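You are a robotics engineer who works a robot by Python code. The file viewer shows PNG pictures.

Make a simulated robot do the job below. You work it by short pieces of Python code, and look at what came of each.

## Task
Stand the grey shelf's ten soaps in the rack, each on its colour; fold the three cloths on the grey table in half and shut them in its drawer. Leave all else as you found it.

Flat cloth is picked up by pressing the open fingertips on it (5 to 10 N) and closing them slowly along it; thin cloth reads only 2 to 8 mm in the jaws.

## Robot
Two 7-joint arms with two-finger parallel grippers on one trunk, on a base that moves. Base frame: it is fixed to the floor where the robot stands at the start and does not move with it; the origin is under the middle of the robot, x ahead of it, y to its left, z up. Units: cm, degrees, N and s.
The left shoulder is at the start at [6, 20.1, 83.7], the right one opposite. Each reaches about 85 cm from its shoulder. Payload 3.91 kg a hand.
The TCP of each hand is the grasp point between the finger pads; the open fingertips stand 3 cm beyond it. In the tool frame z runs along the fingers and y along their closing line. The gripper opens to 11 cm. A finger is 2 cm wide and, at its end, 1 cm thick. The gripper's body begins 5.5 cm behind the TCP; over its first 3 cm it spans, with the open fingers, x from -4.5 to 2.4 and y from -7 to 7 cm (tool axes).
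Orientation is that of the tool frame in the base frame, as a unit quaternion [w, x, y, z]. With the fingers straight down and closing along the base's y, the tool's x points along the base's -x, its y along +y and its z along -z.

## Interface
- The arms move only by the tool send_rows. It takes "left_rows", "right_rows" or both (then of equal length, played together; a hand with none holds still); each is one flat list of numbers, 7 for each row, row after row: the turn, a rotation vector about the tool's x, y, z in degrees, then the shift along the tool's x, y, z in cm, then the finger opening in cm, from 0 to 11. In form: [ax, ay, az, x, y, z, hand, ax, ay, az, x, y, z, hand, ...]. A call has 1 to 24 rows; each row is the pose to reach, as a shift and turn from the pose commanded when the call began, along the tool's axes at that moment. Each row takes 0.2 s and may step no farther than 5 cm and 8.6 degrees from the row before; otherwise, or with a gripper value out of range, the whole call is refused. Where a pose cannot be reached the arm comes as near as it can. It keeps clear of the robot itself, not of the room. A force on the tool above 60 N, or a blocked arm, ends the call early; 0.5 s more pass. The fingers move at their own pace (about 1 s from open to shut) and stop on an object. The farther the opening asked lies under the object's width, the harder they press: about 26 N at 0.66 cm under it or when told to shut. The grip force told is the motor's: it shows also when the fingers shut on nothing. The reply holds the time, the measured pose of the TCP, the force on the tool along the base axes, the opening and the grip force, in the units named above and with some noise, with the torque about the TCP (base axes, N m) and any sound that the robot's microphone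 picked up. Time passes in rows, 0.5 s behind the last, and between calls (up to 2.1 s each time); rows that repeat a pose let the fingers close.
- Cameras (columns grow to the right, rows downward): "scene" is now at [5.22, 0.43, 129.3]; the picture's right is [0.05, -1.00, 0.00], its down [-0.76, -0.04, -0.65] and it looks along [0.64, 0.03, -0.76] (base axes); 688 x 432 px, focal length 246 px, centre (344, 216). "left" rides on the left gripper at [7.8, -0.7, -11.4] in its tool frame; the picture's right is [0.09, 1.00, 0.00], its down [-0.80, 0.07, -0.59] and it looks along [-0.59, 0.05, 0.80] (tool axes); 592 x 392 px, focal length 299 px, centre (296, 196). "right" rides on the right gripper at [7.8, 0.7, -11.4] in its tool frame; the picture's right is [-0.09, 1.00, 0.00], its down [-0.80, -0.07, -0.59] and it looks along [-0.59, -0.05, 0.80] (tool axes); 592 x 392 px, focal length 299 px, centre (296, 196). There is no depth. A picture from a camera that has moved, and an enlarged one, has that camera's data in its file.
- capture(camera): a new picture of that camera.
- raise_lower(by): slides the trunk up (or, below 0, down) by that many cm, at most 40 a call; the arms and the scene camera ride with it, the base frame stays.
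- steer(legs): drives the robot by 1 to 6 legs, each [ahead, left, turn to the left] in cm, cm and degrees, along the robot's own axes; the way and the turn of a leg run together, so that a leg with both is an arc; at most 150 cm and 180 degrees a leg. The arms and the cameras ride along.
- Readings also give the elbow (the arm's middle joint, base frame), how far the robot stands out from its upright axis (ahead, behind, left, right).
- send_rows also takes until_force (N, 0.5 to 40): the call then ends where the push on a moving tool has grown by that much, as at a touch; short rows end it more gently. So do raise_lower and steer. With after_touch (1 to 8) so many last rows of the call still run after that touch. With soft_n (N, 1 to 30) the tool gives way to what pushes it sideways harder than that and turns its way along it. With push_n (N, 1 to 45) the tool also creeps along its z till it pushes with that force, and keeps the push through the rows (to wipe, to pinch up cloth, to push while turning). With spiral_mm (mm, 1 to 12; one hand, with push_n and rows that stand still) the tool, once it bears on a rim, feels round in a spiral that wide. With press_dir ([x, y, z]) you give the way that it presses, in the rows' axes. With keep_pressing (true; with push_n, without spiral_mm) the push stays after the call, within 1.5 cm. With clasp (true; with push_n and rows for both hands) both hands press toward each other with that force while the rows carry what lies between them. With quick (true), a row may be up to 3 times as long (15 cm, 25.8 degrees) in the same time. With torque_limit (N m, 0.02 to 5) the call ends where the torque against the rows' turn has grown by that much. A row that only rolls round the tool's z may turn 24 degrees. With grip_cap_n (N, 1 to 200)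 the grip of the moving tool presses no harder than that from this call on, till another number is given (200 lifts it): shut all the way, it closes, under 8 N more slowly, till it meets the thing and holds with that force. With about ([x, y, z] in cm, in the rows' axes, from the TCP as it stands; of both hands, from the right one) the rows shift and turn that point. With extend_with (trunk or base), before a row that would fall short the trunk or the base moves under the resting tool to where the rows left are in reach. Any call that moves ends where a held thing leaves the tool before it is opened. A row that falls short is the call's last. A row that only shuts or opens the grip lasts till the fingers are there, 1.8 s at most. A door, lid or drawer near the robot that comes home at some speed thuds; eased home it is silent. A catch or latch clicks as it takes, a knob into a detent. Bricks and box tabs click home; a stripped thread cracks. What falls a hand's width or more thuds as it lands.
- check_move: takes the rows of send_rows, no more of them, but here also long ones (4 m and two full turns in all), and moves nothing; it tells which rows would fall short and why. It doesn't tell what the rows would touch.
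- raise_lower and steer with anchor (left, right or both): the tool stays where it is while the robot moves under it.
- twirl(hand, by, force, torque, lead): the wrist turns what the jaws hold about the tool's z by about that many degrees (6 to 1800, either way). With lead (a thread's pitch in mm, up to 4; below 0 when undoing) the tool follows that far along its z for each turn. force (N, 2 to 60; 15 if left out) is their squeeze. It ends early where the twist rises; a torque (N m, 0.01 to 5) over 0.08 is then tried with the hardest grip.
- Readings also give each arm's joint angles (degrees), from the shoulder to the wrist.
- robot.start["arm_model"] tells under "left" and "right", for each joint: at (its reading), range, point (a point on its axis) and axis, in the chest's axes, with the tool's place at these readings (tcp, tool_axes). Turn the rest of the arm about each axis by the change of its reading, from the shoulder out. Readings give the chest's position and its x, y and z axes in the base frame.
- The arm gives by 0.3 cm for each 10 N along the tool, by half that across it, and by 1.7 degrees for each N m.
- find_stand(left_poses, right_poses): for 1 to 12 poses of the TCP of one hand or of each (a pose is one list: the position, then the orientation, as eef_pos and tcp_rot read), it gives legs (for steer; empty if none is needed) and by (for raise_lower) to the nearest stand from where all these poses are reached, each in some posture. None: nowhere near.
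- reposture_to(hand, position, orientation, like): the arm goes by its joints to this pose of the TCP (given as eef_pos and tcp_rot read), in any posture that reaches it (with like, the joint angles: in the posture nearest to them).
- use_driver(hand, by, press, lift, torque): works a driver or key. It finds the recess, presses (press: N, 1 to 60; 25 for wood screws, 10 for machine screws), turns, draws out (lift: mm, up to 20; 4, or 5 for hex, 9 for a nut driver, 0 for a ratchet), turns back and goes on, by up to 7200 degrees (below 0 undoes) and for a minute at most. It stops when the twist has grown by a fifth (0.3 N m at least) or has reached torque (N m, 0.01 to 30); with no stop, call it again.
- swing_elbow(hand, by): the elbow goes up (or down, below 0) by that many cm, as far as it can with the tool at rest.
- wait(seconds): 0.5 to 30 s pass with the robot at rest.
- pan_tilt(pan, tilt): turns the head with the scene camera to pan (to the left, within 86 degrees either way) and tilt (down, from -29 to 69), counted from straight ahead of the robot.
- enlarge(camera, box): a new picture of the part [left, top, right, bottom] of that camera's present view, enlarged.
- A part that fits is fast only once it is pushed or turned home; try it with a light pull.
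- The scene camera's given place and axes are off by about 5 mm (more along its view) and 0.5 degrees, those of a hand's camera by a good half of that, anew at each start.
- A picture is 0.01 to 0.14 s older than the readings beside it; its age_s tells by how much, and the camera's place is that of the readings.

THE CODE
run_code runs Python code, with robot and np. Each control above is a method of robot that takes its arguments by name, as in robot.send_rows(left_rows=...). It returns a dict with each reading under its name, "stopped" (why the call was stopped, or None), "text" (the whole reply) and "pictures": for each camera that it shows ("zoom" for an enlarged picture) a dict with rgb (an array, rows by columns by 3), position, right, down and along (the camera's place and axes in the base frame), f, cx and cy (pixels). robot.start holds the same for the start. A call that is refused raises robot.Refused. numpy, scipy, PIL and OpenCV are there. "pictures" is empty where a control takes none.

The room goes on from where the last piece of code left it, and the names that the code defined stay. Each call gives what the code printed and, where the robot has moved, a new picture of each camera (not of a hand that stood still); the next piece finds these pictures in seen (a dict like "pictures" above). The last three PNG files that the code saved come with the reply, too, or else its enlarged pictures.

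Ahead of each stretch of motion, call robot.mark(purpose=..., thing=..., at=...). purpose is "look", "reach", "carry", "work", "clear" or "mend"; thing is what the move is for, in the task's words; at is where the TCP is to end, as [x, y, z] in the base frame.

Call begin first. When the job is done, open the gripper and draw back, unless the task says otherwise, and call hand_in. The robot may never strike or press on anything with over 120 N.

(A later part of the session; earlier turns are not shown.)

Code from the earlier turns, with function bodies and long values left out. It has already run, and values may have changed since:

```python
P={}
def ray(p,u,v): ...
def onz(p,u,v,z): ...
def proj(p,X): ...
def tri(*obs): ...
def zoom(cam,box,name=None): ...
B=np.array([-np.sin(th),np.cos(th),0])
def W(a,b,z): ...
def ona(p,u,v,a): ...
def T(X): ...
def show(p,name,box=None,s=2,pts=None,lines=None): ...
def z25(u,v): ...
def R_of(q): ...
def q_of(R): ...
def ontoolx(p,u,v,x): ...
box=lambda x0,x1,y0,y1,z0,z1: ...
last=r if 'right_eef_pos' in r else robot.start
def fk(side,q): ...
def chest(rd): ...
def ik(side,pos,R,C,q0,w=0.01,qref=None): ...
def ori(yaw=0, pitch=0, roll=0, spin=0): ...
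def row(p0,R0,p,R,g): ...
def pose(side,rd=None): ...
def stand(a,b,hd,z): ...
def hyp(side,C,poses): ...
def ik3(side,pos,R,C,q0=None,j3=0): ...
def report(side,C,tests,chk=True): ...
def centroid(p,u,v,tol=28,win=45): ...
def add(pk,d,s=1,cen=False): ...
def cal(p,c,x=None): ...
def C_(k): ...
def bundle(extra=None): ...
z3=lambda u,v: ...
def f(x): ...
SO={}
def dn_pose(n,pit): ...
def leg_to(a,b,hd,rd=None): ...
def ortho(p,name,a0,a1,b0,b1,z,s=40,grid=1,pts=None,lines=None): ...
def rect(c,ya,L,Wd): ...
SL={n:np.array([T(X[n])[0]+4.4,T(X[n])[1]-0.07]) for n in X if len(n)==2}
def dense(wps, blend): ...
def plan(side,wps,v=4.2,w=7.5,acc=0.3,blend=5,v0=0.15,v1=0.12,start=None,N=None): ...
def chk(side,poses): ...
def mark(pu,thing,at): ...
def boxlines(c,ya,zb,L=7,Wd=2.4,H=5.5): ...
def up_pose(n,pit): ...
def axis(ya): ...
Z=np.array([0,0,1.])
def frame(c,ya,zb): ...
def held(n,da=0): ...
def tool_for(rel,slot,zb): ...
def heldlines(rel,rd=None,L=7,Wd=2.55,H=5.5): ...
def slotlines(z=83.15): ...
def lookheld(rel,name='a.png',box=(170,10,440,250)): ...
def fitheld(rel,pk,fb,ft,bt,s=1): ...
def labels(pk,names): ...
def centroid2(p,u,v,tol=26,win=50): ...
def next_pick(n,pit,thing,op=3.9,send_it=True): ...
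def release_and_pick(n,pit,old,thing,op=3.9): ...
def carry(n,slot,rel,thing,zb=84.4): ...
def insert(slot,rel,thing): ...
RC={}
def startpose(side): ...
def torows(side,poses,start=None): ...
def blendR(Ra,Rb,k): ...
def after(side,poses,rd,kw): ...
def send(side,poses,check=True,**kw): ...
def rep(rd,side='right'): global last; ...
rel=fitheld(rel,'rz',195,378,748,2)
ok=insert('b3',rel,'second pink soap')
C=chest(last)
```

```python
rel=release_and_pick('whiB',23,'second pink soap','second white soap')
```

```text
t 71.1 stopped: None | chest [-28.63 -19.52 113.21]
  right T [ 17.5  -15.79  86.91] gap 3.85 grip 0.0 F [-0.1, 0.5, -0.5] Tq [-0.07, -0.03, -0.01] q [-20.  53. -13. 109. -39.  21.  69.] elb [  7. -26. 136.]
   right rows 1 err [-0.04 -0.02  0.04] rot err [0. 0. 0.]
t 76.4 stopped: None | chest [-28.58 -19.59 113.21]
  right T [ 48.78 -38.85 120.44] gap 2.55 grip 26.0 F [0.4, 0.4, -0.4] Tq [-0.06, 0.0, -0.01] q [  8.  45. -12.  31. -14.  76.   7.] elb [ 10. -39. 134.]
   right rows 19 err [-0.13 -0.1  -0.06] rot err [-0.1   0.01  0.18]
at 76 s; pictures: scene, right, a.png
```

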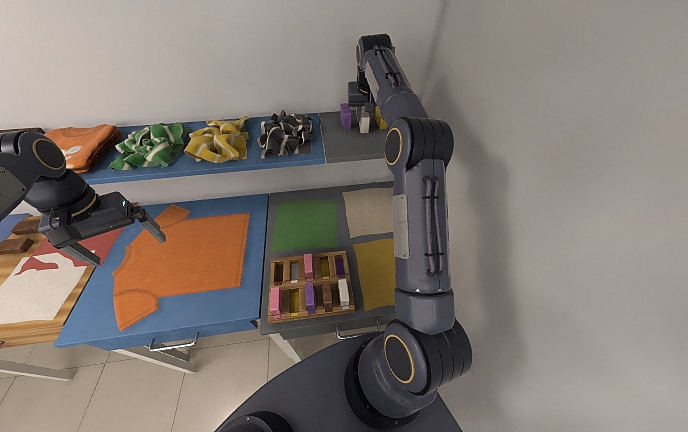

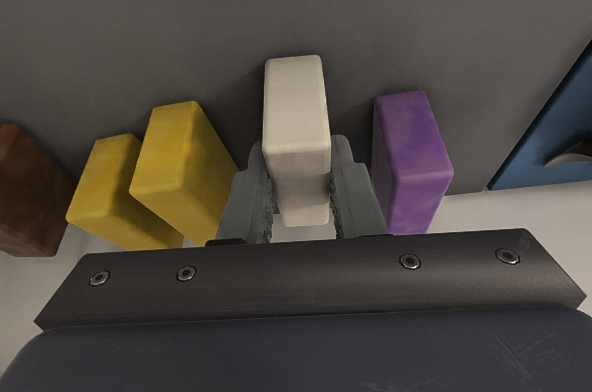

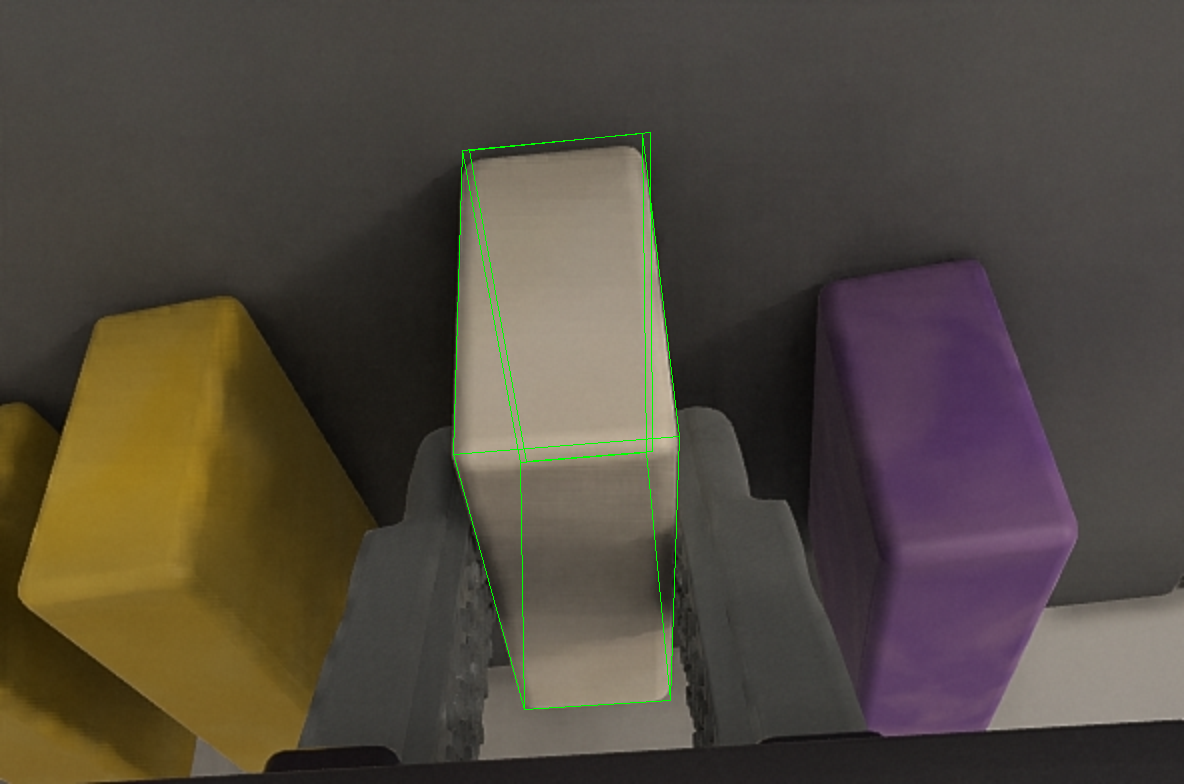

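```python
rel=fitheld(rel,'rz',152,456,704,2)
carry('whiB','b2',rel,'second white soap')
```

```text
slip along, up, pitch [-0.03  0.12  0.81] [ 0.   -0.    0.    0.04]
t 80.5 stopped: None | chest [-28.65 -19.5  113.24]
  right T [ 17.21 -10.4   89.65] gap 2.55 grip 25.9 F [-0.3, 0.3, -1.6] Tq [-0.03, -0.08, -0.01] q [-40.  56. -21. 112. -71.  19. 114.] elb [  0. -20. 137.]
   right rows 18 err [-0.05  0.21  0.04] rot err [ 0.15 -0.07  0.02]
{'b2': array([-0.14, -0.16,  0.  ]), 'b3': array([-0.14, -0.22,  0.01]), 'b4': array([-0.13, -0.27,  0.01])}
at 80 s; pictures: scene, right, a.png
```

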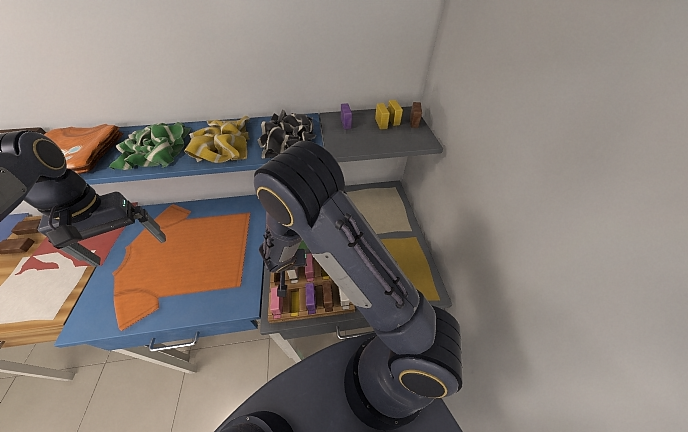

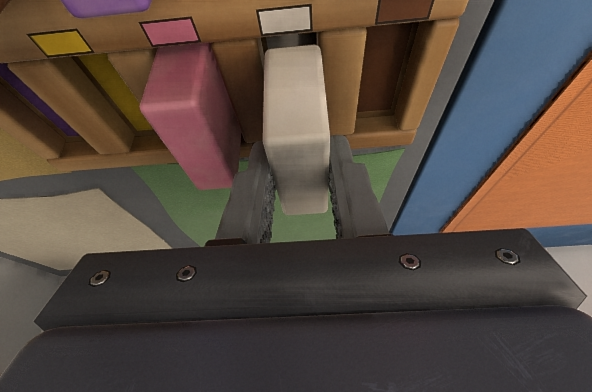

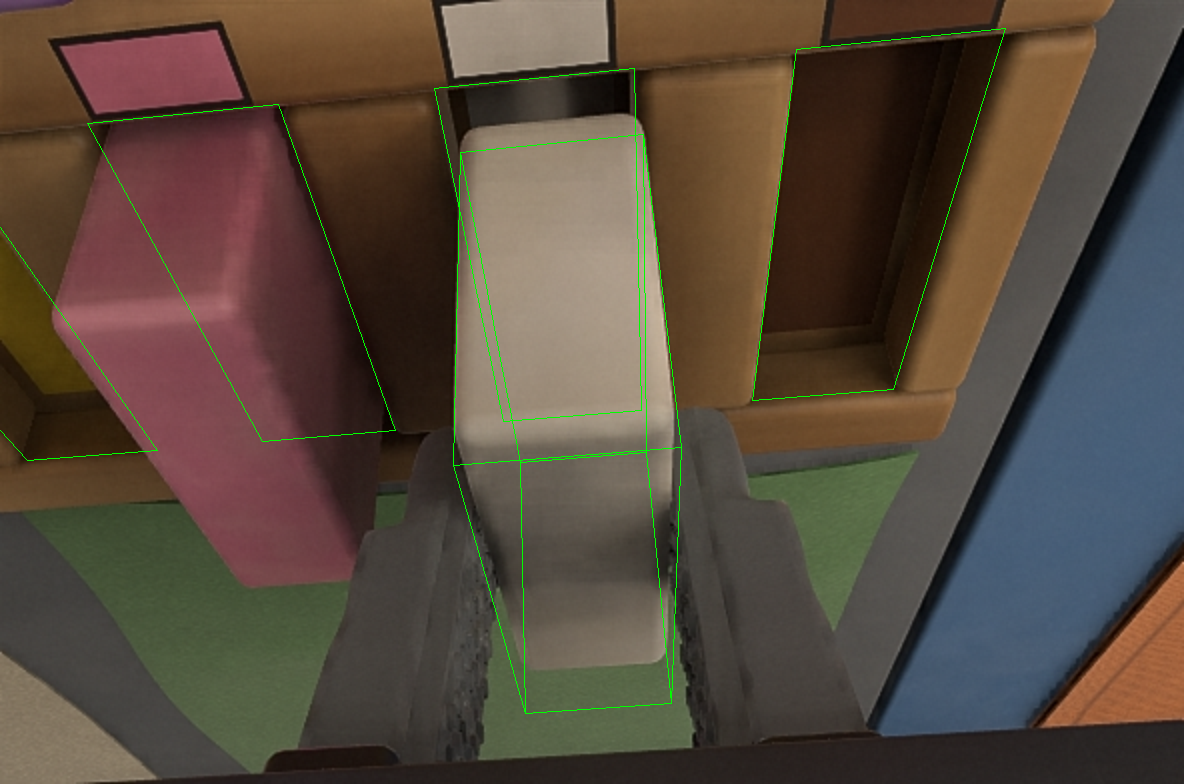

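```python
rel=fitheld(rel,'rz',121,427,666,2)
lookheld(rel)
p,R=pose('right'); print(T(p+R@rel[0]),SL['b2'])
```

```text
slip along, up, pitch [ 0.01 -0.62  2.39] [ 0.   -0.    0.    0.12]
[ 17.75 -10.41  83.82] [ 17.94 -10.62]
at 80 s; pictures: a.png
```

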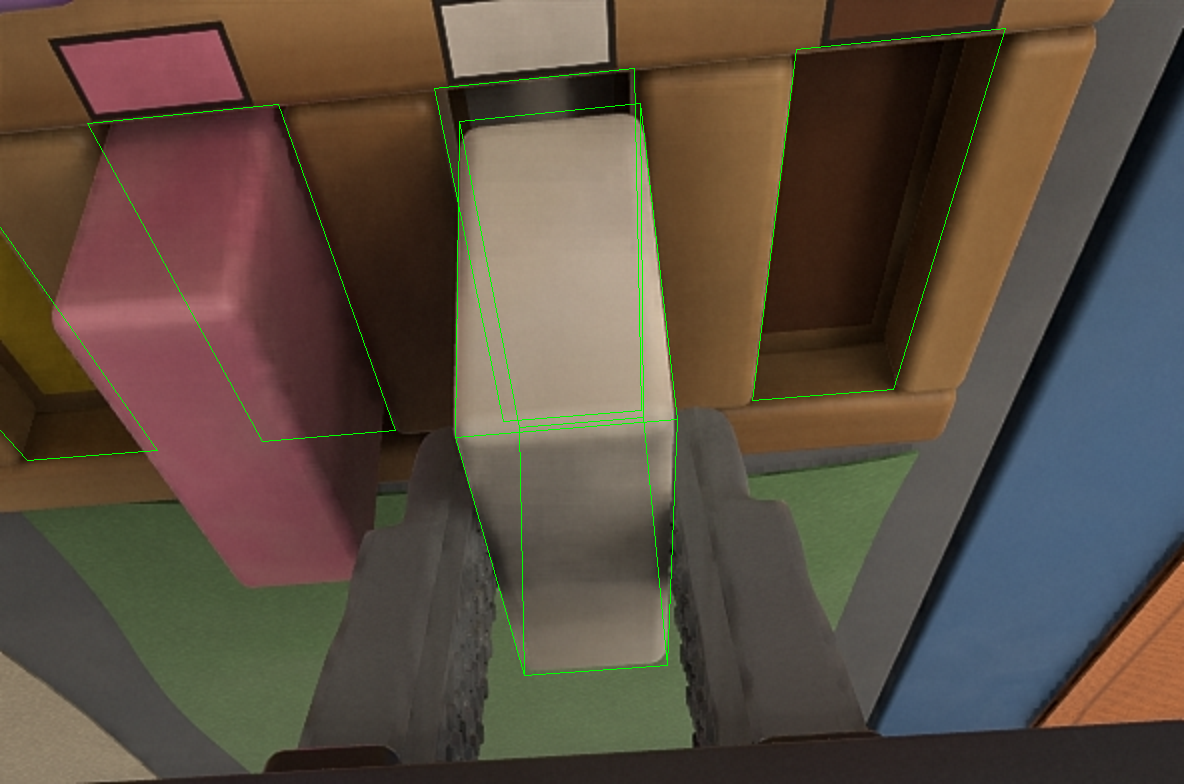

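```python
ok=insert('b2',rel,'second white soap')
if ok: rel=release_and_pick('broB',30,'second white soap','second brown soap')
```

```text
t 82.4 stopped: stopped in row 6 (right hand): the force on the tool changed by as much as was asked; the commanded pose now lies on the row's line, as far along as the tool got | chest [-28.66 -19.49 113.2 ]
  right T [ 17.22 -10.59  87.42] gap 2.55 grip 25.6 F [-0.2, 0.2, -1.4] Tq [-0.03, -0.05, -0.02] q [-47.  63. -30. 112. -83.  12. 132.] elb [ -2. -15. 135.]
   right rows 6 err [0.05 0.02 0.37] rot err [ 0.02 -0.28 -0.  ]
bottom [ 18.03 -10.6   81.62] [ 17.94 -10.62]
t 84.0 stopped: None | chest [-28.66 -19.49 113.21]
  right T [ 17.34 -10.74  87.36] gap 3.95 grip 0.0 F [0.0, -0.1, -0.6] Tq [0.01, -0.05, 0.0] q [-47.  63. -30. 112. -83.  11. 132.] elb [ -2. -15. 135.]
   right rows 1 err [ 0.12 -0.15 -0.06] rot err [ 0.1   0.12 -0.02]
t 89.8 stopped: None | chest [-28.58 -19.63 113.21]
  right T [ 49.31 -56.13 120.47] gap 2.55 grip 26.3 F [0.0, 0.2, -0.9] Tq [-0.02, -0.04, -0.01] q [ 20.  45. -28.  26.   5.  70.  -2.] elb [ 10. -44. 133.]
   right rows 22 err [-0.09 -0.13 -0.03] rot err [-0.24  0.21 -0.12]
at 90 s; pictures: scene, right, b.png, a.png
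```

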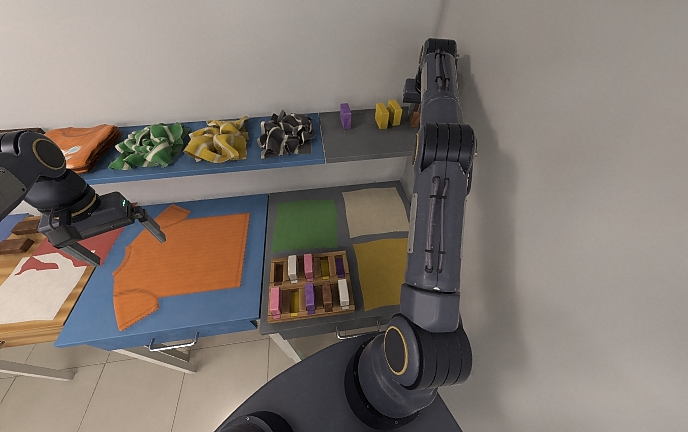

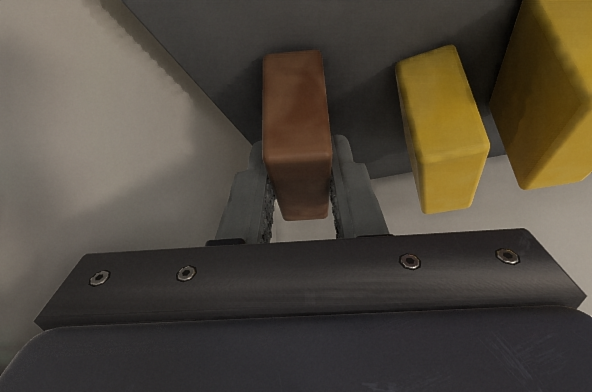

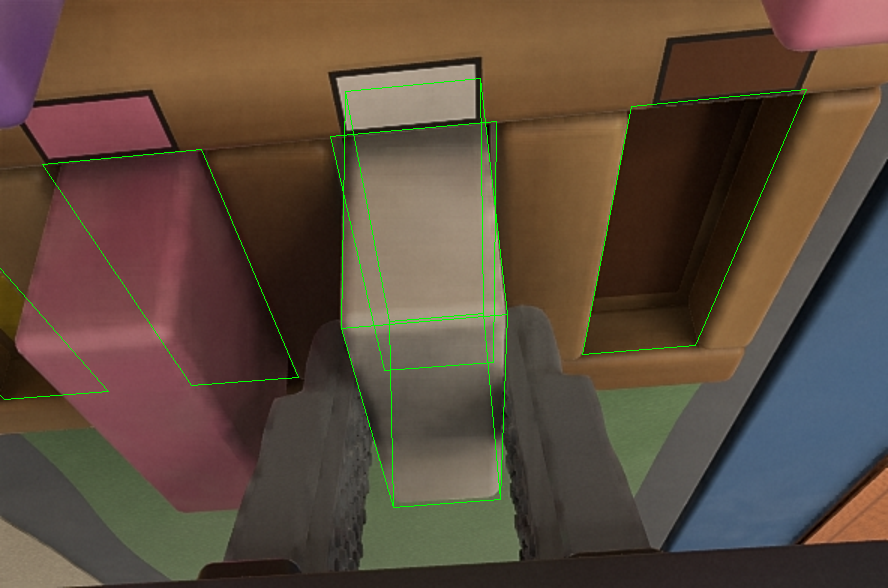

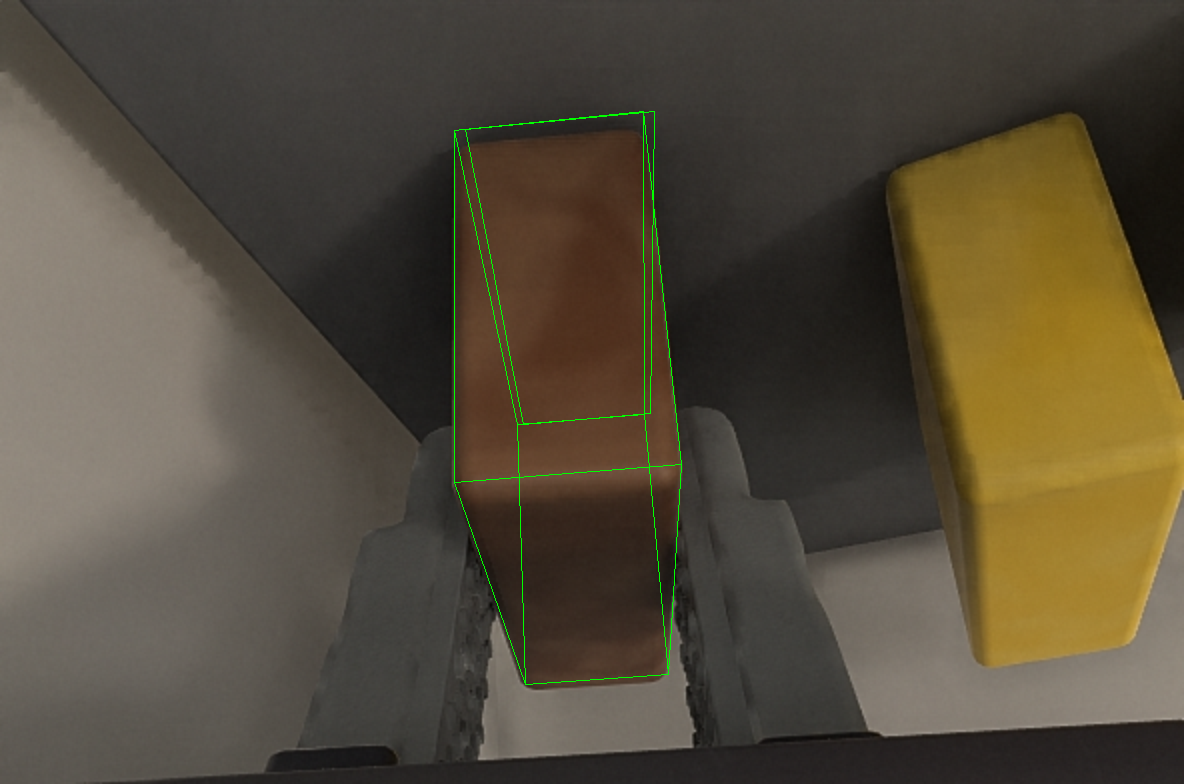

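```python
def carry(n,slot,rel,thing,zb=84.9,trunk=0):
    t,Rt=tool_for(rel,slot,zb)
    p,R=pose('right'); d=axis(SO[n][2]); mid=p-(T(p)[0]-25)*d+2.0*Z+2*B
    tt=t+trunk*Z
    wps=[(p+2.6*Z-1.2*d,R,0),(mid,Rt,0)]+([(t+10*Z,Rt,0)] if not trunk else [])+[(tt,Rt,0)]
    ps=plan('right',wps,blend=[1.5,8,7],v=4.4)
    mark('carry',thing,t); r=send('right',ps)
    if trunk: rep(robot.raise_lower(by=-trunk))
    P['rh']=robot.capture(camera='right')['pictures']['right']
    print(labels('rh',[k for k in SL if k[0]==slot[0]]))
    lookheld(rel)
rel=fitheld(rel,'rz',136,483,685,2)
carry('broB','b1',rel,'second brown soap')
```

```text
slip along, up, pitch [-0.1   0.22 -0.02] [-0.  0. -0. -0.]
t 94.8 stopped: None | chest [-28.66 -19.49 113.21]
  right T [17.33 -5.16 90.14] gap 2.55 grip 26.0 F [-0.2, 0.4, -1.1] Tq [-0.04, -0.03, -0.02] q [-42.  60. -16. 105. -75.  28. 122.] elb [ -0. -17. 136.]
   right rows 22 err [0.04 0.25 0.09] rot err [0.12 0.09 0.24]
{'b2': array([-0.12, -0.24,  0.  ]), 'b3': array([-0.11, -0.3 ,  0.01])}
at 95 s; pictures: scene, right, a.png
```

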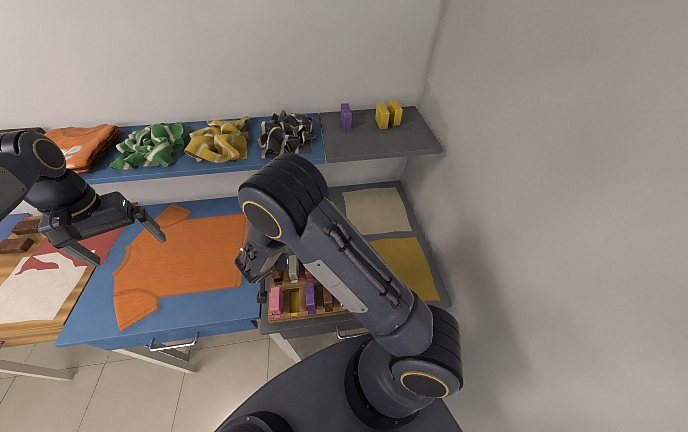

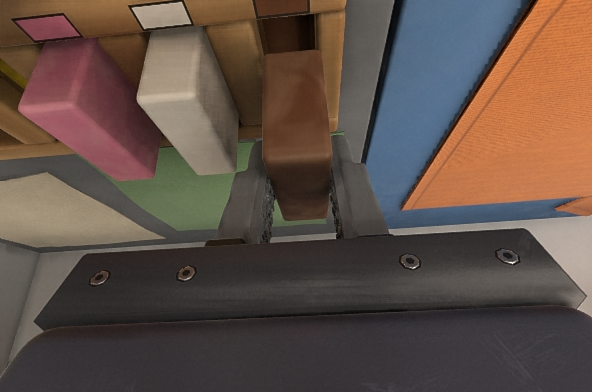

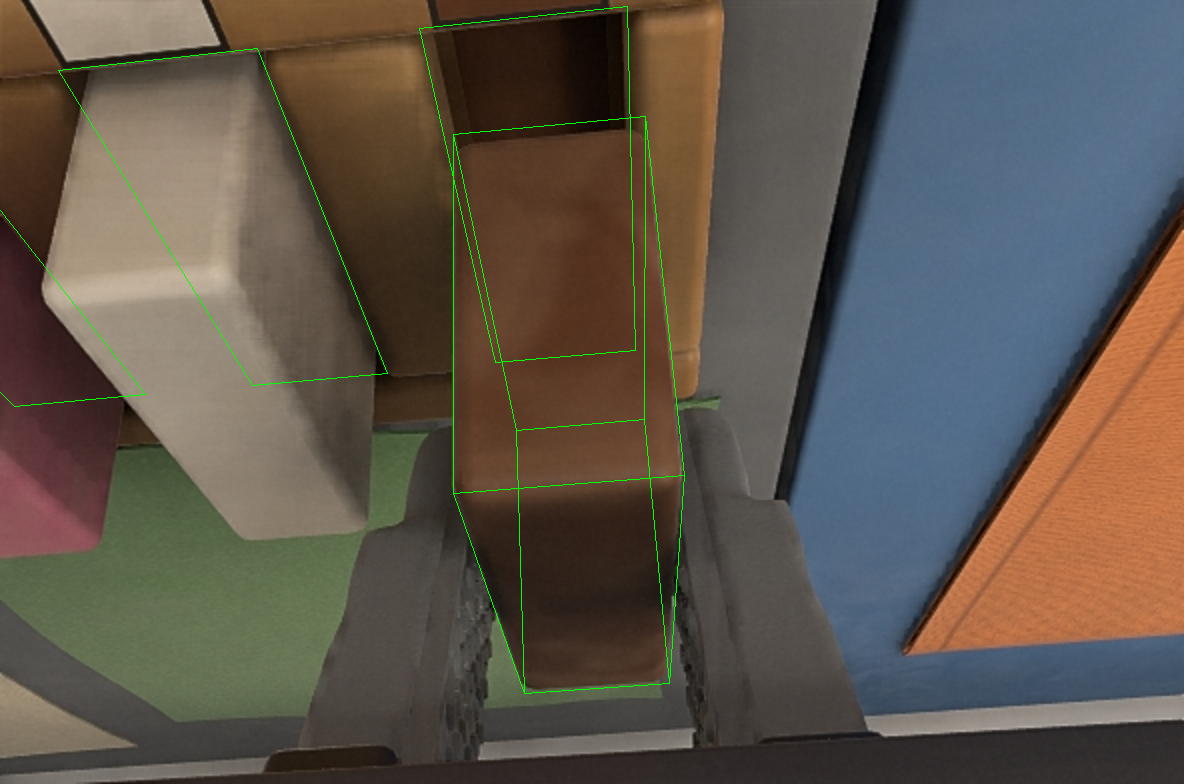

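```python
rel=(rel[0]+rel[1]@np.array([0.1,0,-0.1]),rel[1])
SL['b1']=SL['b1']+[0,-0.03]
ok=insert('b1',rel,'second brown soap')
if ok: rel=release_and_pick('purB',30,'second brown soap','second purple soap')
```

```text
t 97.0 stopped: stopped in row 6 (right hand): the force on the tool changed by as much as was asked; the commanded pose now lies on the row's line, as far along as the tool got | chest [-28.66 -19.48 113.2 ]
  right T [17.19 -5.37 86.74] gap 2.55 grip 26.1 F [0.4, 0.2, -1.6] Tq [-0.02, -0.01, -0.01] q [-44.  66. -19. 104. -81.  23. 131.] elb [ -1. -15. 134.]
   right rows 6 err [0.   0.07 0.24] rot err [0.12 0.09 0.24]
bottom [17.98 -5.37 81.49] [17.99 -5.44]
t 98.4 stopped: None | chest [-28.66 -19.48 113.21]
  right T [17.29 -5.58 86.61] gap 3.85 grip 0.1 F [-0.3, 0.2, -0.5] Tq [-0.02, -0.08, -0.01] q [-44.  66. -19. 104. -81.  23. 131.] elb [ -0. -15. 133.]
   right rows 1 err [ 0.1  -0.21 -0.13] rot err [0. 0. 0.]
t 104.1 stopped: None | chest [-28.57 -19.58 113.21]
  right T [ 51.79 -33.3  120.56] gap 2.55 grip 26.3 F [-0.1, 0.2, -0.3] Tq [-0.02, -0.06, -0.02] q [  4.  49. -11.  29. -15.  69.   6.] elb [ 10. -37. 134.]
   right rows 20 err [-0.03 -0.01  0.06] rot err [-0.08 -0.17 -0.17]
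at 104 s; pictures: scene, right, b.png, a.png
```

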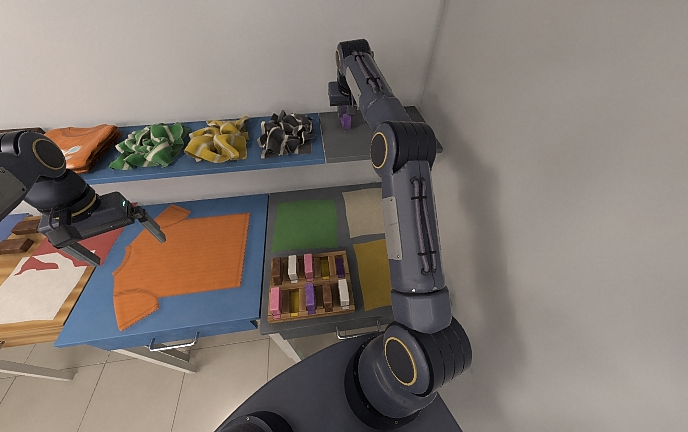

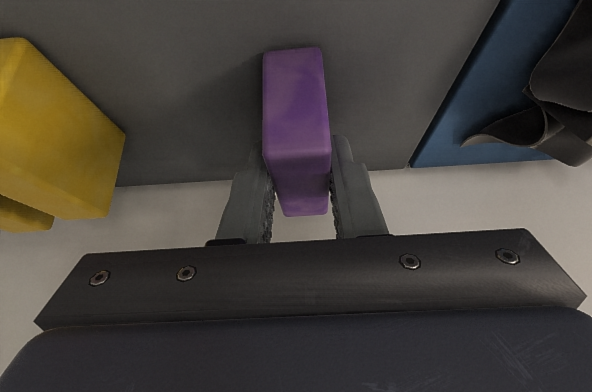

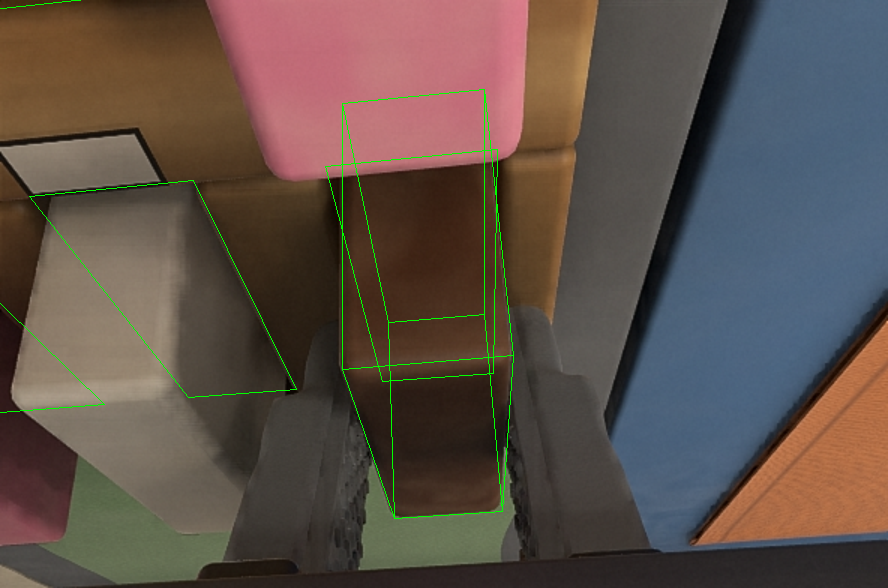

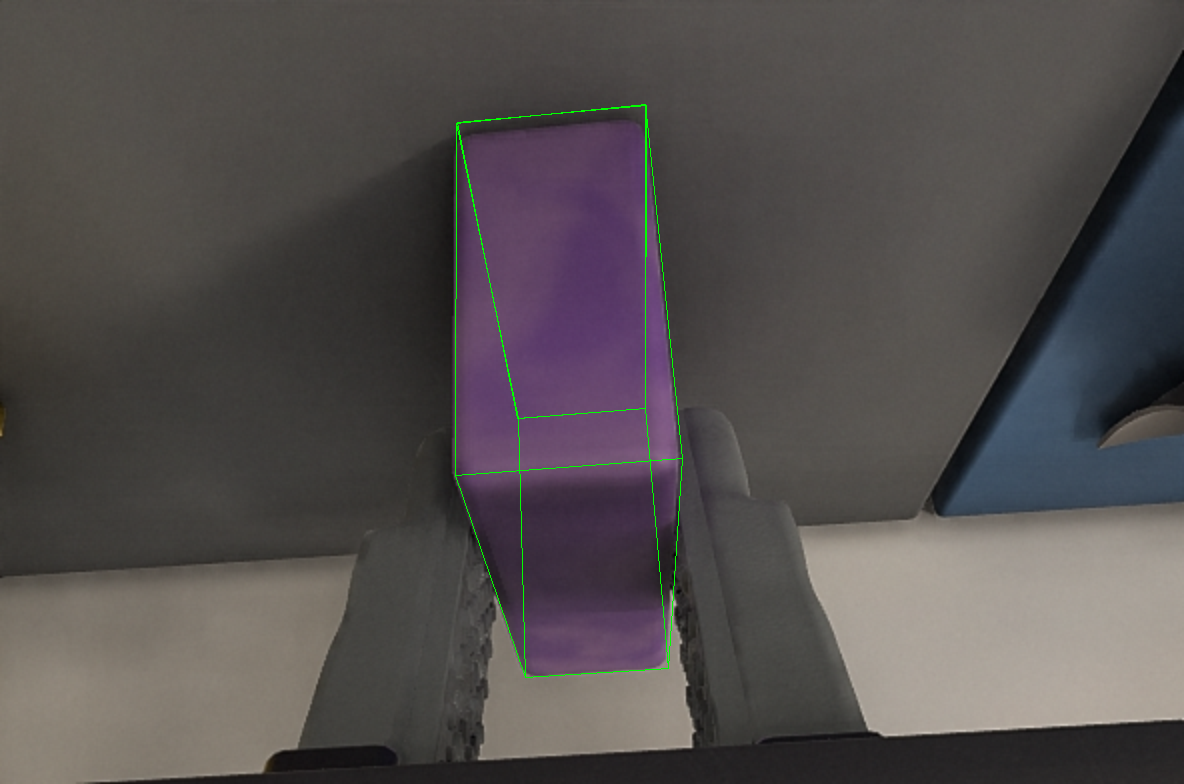

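```python
rel=(rel[0]+rel[1]@np.array([0.05,0,0.03]),rel[1])
carry('purB','b5',rel,'second purple soap',trunk=14)
```

```text
t 107.9 stopped: None | chest [-28.67 -19.58 113.21]
  right T [ 16.93 -26.18 104.33] gap 2.55 grip 25.7 F [-0.4, 0.2, -1.6] Tq [-0.02, -0.08, -0.02] q [-26.  13. -16. 132. -73.  31.  90.] elb [ -7. -42. 145.]
   right rows 14 err [0.05 0.05 0.  ] rot err [-0.08  0.02 -0.02]
t 110.2 stopped: None | chest [-28.7  -19.58  99.22]
  right T [ 16.94 -26.19  90.43] gap 2.55 grip 25.7 F [-0.2, 0.6, -1.4] Tq [-0.06, -0.05, -0.03] q [-26.  13. -16. 132. -73.  31.  90.] elb [ -7. -42. 131.]
{}
at 110 s; pictures: scene, right, left, a.png
```

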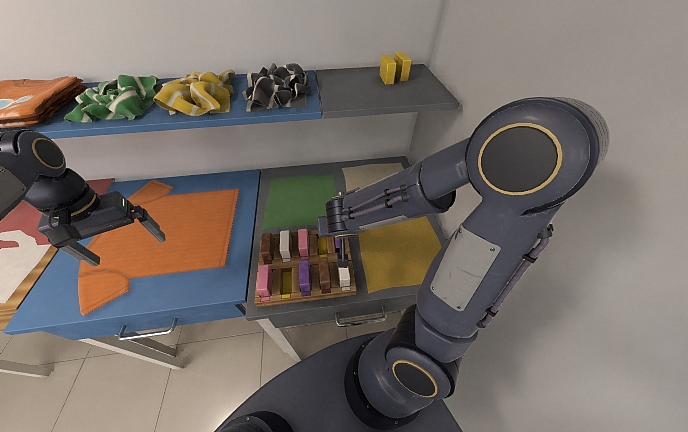

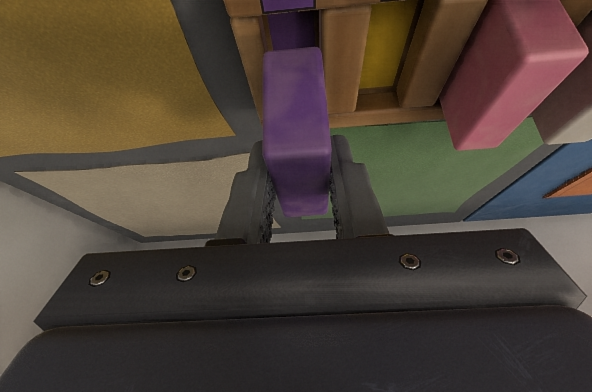

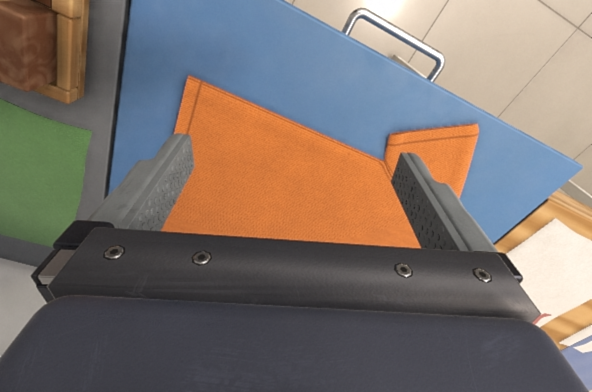

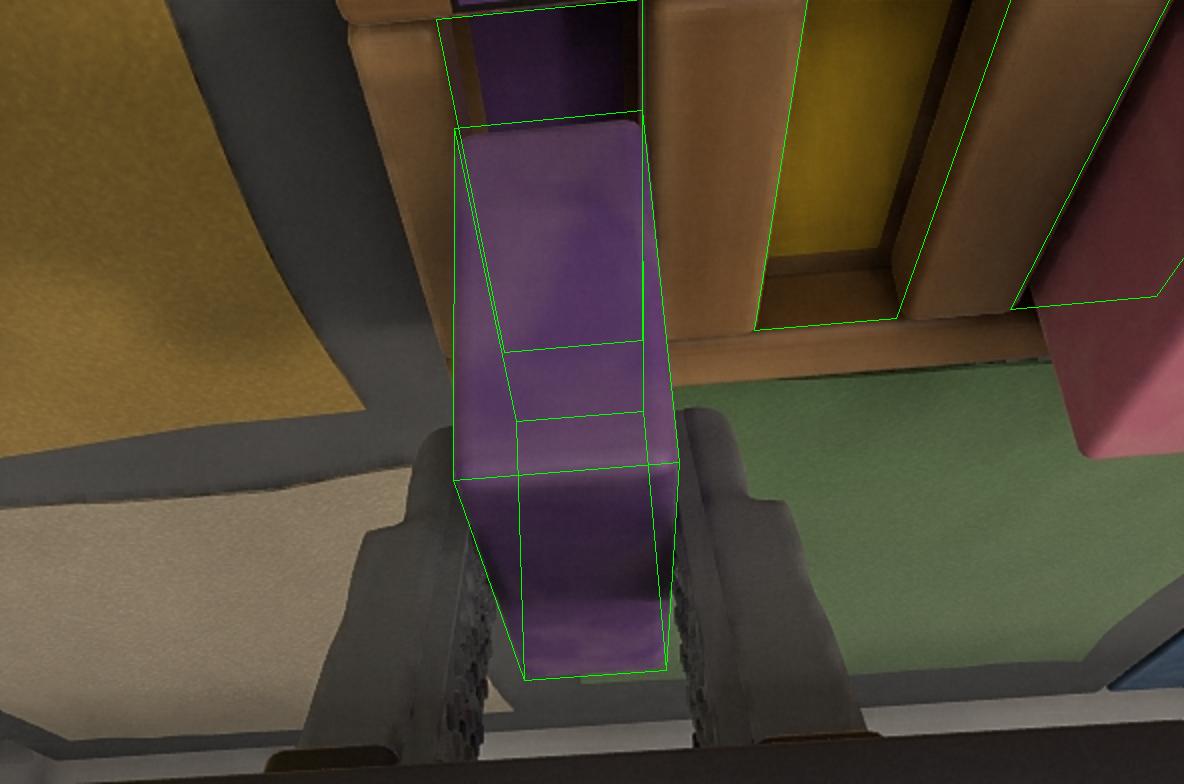

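```python
def release_rise_pick(n,pit,old,thing,trunk,op=3.9,dz=0,db=0):
    p,R=pose('right'); R=RC.get('right',R)
    mark('clear',old,p+trunk*Z); send('right',[(p,R,op)],check=False)
    rep(robot.raise_lower(by=trunk))
    g,Rg=up_pose(n,pit); d=axis(SO[n][2]); g=g+dz*Z+db*B
    pre=g-3.0*d+3.2*Z; mid=g-(T(g)[0]-26)*d; mid[2]=121.5
    ps=plan('right',[(mid,Rg,op),(pre,Rg,op),(g,Rg,op)],blend=[8,3],v=4.6,v1=.1,acc=.25)+[(g,Rg,0.0)]
    mark('reach',thing,g); send('right',ps)
    rel=held(n); z=zoom('right',[170,10,440,250],'rz'); show(C_('rz'),'a.png',s=2,lines=heldlines(rel)+boxlines(SO[n],SO[n][2],115.1,Wd=2.55)[:1])
    return rel
ok=insert('b5',rel,'second purple soap')
if ok: rel=release_rise_pick('yel3',27,'second purple soap','yellow soap',14,op=3.6,dz=0.15,db=0.1)
```

```text
t 112.5 stopped: stopped in row 6 (right hand): the force on the tool changed by as much as was asked; the commanded pose now lies on the row's line, as far along as the tool got | chest [-28.69 -19.58  99.2 ]
  right T [ 16.86 -26.2   86.97] gap 2.55 grip 25.9 F [-0.1, 0.4, -1.5] Tq [-0.04, -0.08, -0.03] q [-26.  20. -19. 134. -88.  26. 105.] elb [ -5. -39. 131.]
   right rows 6 err [-0.03  0.02  0.29] rot err [-0.08  0.02 -0.02]
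bottom [ 17.69 -26.21  81.54] [ 17.72 -26.24]
t 113.2 stopped: None | chest [-28.69 -19.58  99.22]
  right T [ 16.92 -26.21  86.93] gap 3.55 grip 0.0 F [-0.1, 0.3, -0.6] Tq [-0.03, -0.07, -0.02] q [-26.  20. -19. 133. -88.  26. 105.] elb [ -5. -39. 131.]
   right rows 1 err [ 0.06 -0.01 -0.04] rot err [-0.06  0.02 -0.02]
t 115.5 stopped: None | chest [-28.66 -19.57 113.16]
  right T [ 16.94 -26.23 100.95] gap 3.55 grip 0.1 F [0.1, 0.3, -0.9] Tq [-0.03, -0.06, -0.01] q [-26.  20. -19. 133. -87.  26. 105.] elb [ -5. -39. 145.]
t 120.0 stopped: None | chest [-28.57 -19.6  113.17]
  right T [ 50.18 -44.96 120.72] gap 2.55 grip 26.1 F [0.1, 0.3, -0.4] Tq [-0.02, -0.13, -0.03] q [ 12.  46. -22.  27.   2.  74. -10.] elb [ 10. -41. 134.]
   right rows 16 err [-0.09 -0.03  0.07] rot err [ 0.23  0.04 -0.02]
at 120 s; pictures: scene, right, left, b.png, a.png
```

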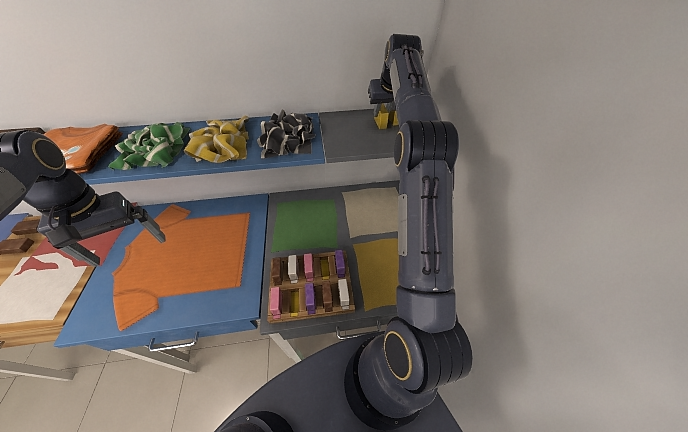

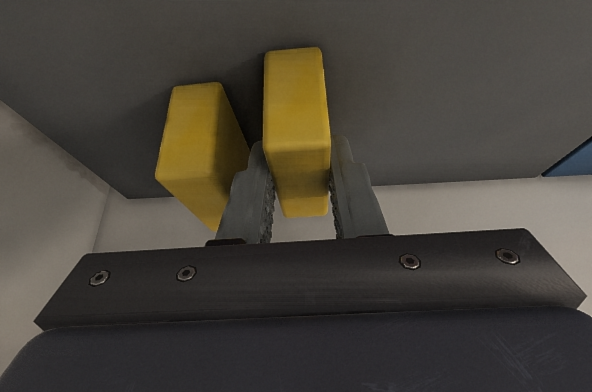

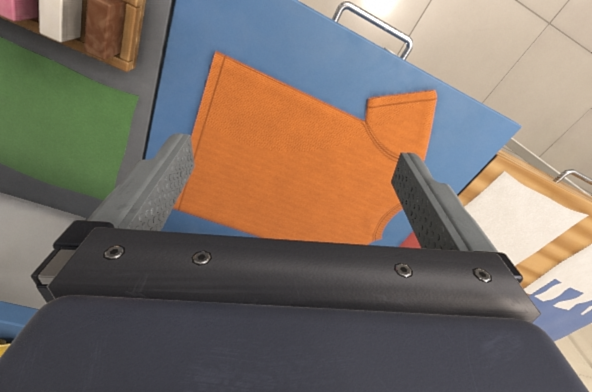

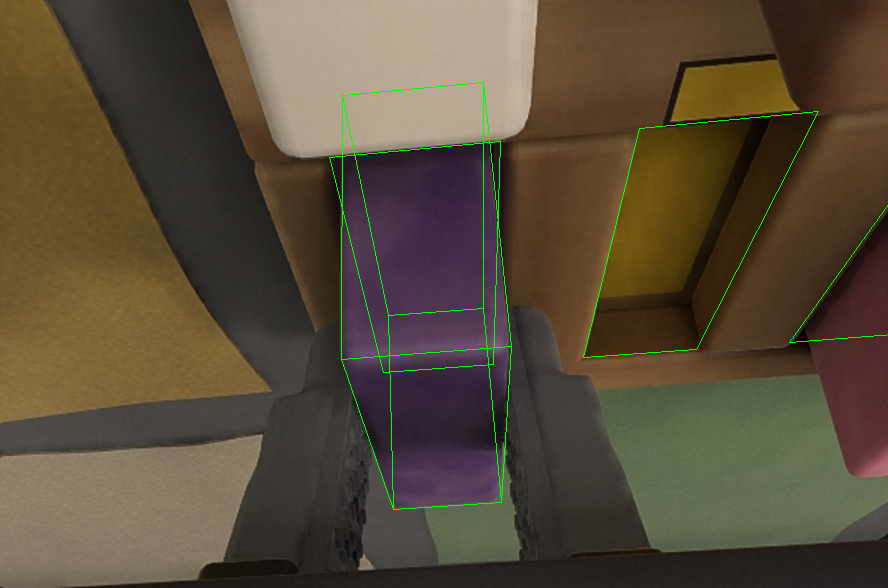

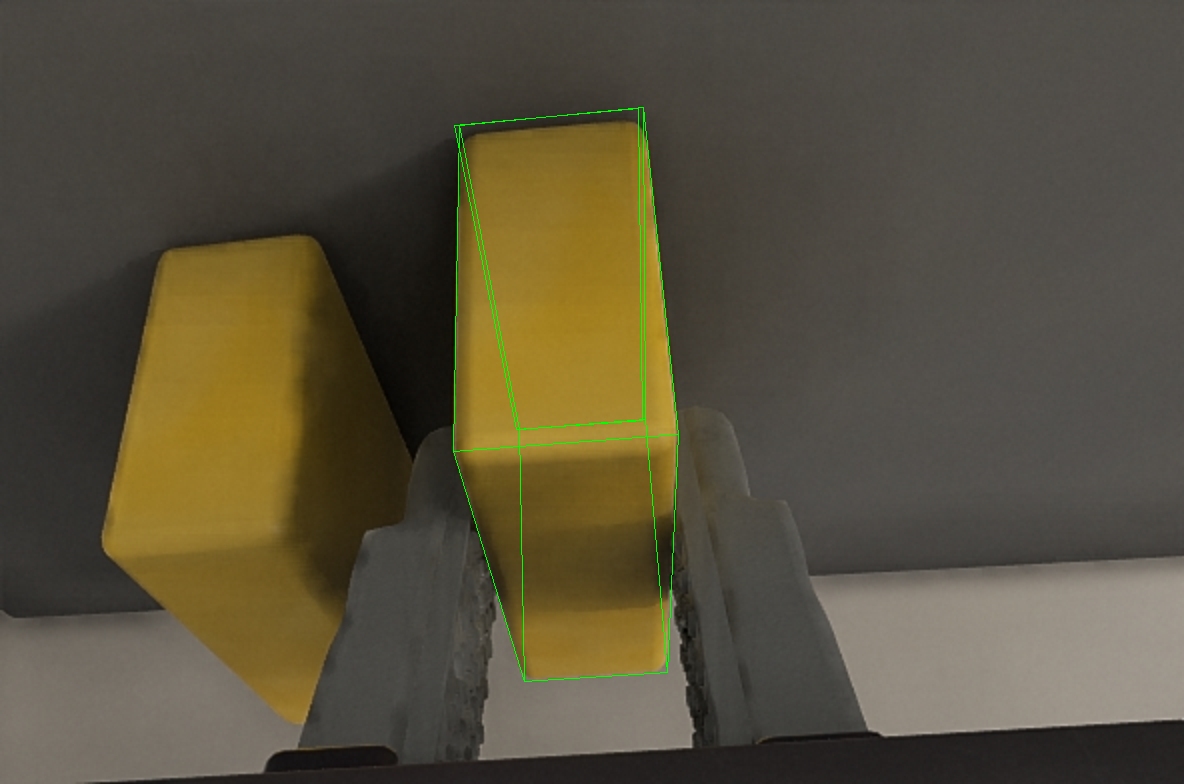

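```python
rel=(rel[0]+rel[1]@np.array([0.05,0,0.03]),rel[1])
carry('yel3','f2',rel,'yellow soap',trunk=14)
```

```text
t 124.7 stopped: None | chest [-28.69 -19.53 113.2 ]
  right T [  6.51 -10.38 104.48] gap 2.55 grip 25.9 F [0.1, 0.6, -1.4] Tq [-0.07, -0.03, -0.04] q [-46.  29.  -0. 123. -57.  48. 109.] elb [ -6. -32. 145.]
   right rows 18 err [ 0.01  0.04 -0.01] rot err [ 0.04 -0.2  -0.06]
t 127.0 stopped: None | chest [-28.7  -19.54  99.28]
  right T [  6.57 -10.33  90.53] gap 2.55 grip 25.9 F [-0.1, 0.3, -1.7] Tq [-0.03, -0.05, -0.01] q [-46.  29.   0. 123. -58.  48. 110.] elb [ -6. -32. 131.]
{'f3': array([-0.12, -0.2 ,  0.  ]), 'f4': array([ 0.85, -0.31,  0.02])}
at 127 s; pictures: scene, right, left, a.png
```

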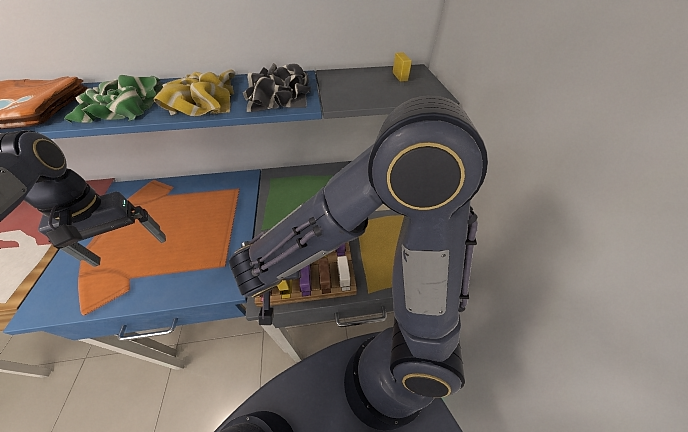

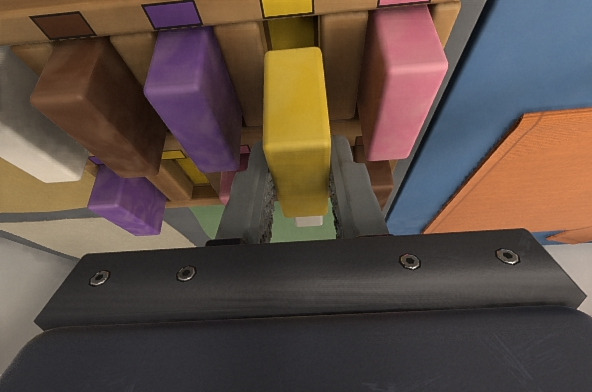

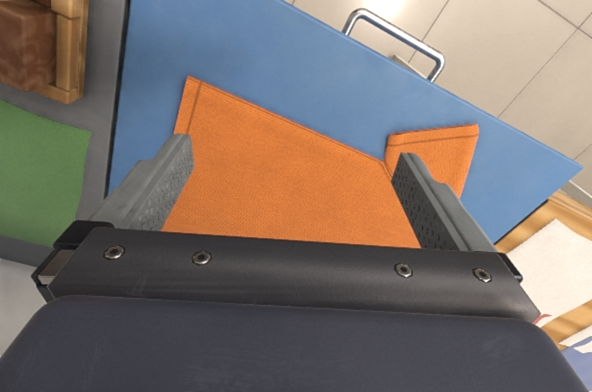

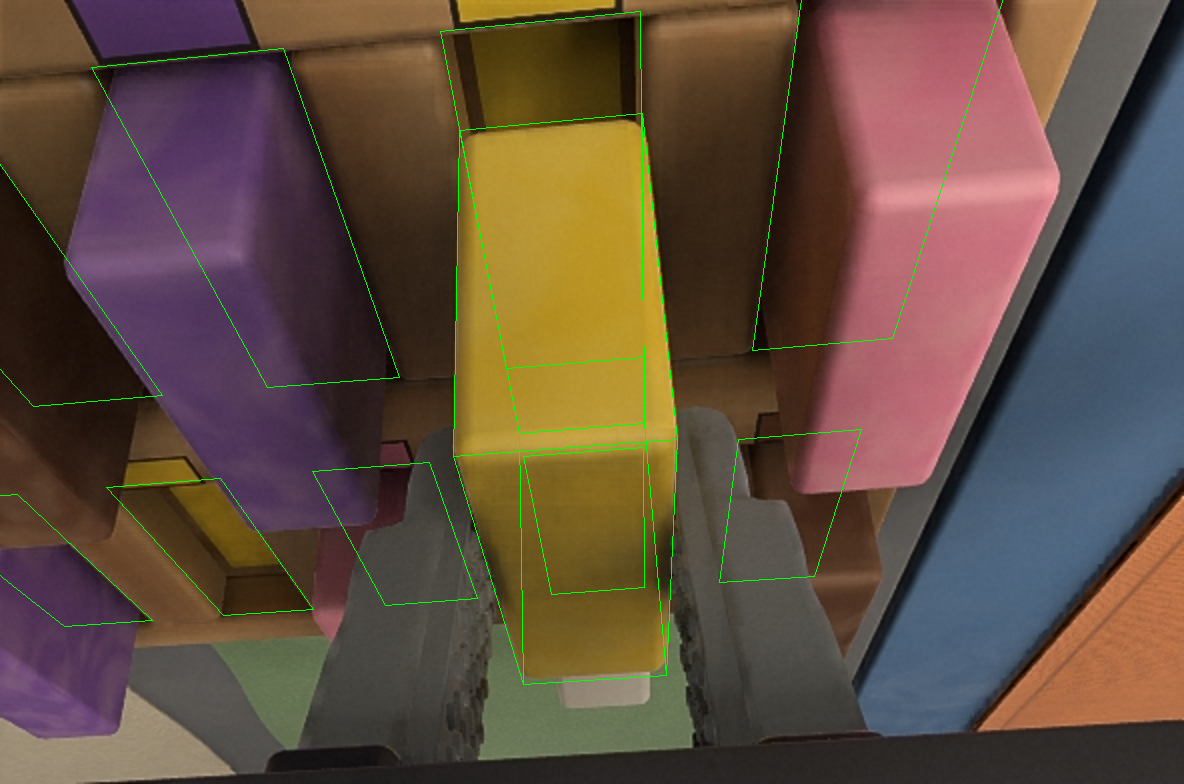

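```python
ok=insert('f2',rel,'yellow soap')
if ok: rel=release_rise_pick('yel4',33,'yellow soap','second yellow soap',14,op=3.9,dz=0.0,db=0.15)
```

```text
t 129.2 stopped: stopped in row 6 (right hand): the force on the tool changed by as much as was asked; the commanded pose now lies on the row's line, as far along as the tool got | chest [-28.69 -19.53  99.26]
  right T [  6.44 -10.45  87.14] gap 2.55 grip 26.3 F [1.6, 0.6, -1.3] Tq [-0.02, -0.14, 0.0] q [-47.  34.  -2. 125. -64.  43. 117.] elb [ -5. -29. 130.]
   right rows 6 err [-0.06 -0.03  0.3 ] rot err [-0.07 -0.21 -0.04]
bottom [  7.27 -10.47  81.55] [  7.31 -10.44]
t 129.9 stopped: None | chest [-28.71 -19.54  99.27]
  right T [  6.42 -10.48  87.14] gap 3.95 grip 0.1 F [-0.3, 0.2, -0.3] Tq [-0.03, -0.06, -0.02] q [-47.  34.  -2. 125. -64.  43. 117.] elb [ -5. -29. 130.]
   right rows 1 err [-0.02 -0.03  0.  ] rot err [ 0.03 -0.14 -0.17]
t 132.2 stopped: None | chest [-28.68 -19.51 113.19]
  right T [  6.4  -10.44 101.06] gap 3.95 grip 0.1 F [0.0, 0.2, -0.3] Tq [-0.01, -0.03, -0.01] q [-47.  34.  -2. 125. -64.  43. 117.] elb [ -5. -29. 144.]
t 138.2 stopped: None | chest [-28.57 -19.61 113.31]
  right T [ 51.64 -49.66 120.5 ] gap 2.55 grip 25.5 F [-0.4, 0.4, -0.5] Tq [-0.04, -0.08, -0.03] q [ 14.  47. -40.  27.  24.  68. -21.] elb [ 11. -41. 133.]
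   right rows 21 err [-0.02 -0.11  0.  ] rot err [0.06 0.11 0.17]
at 138 s; pictures: scene, right, left, b.png, a.png
```

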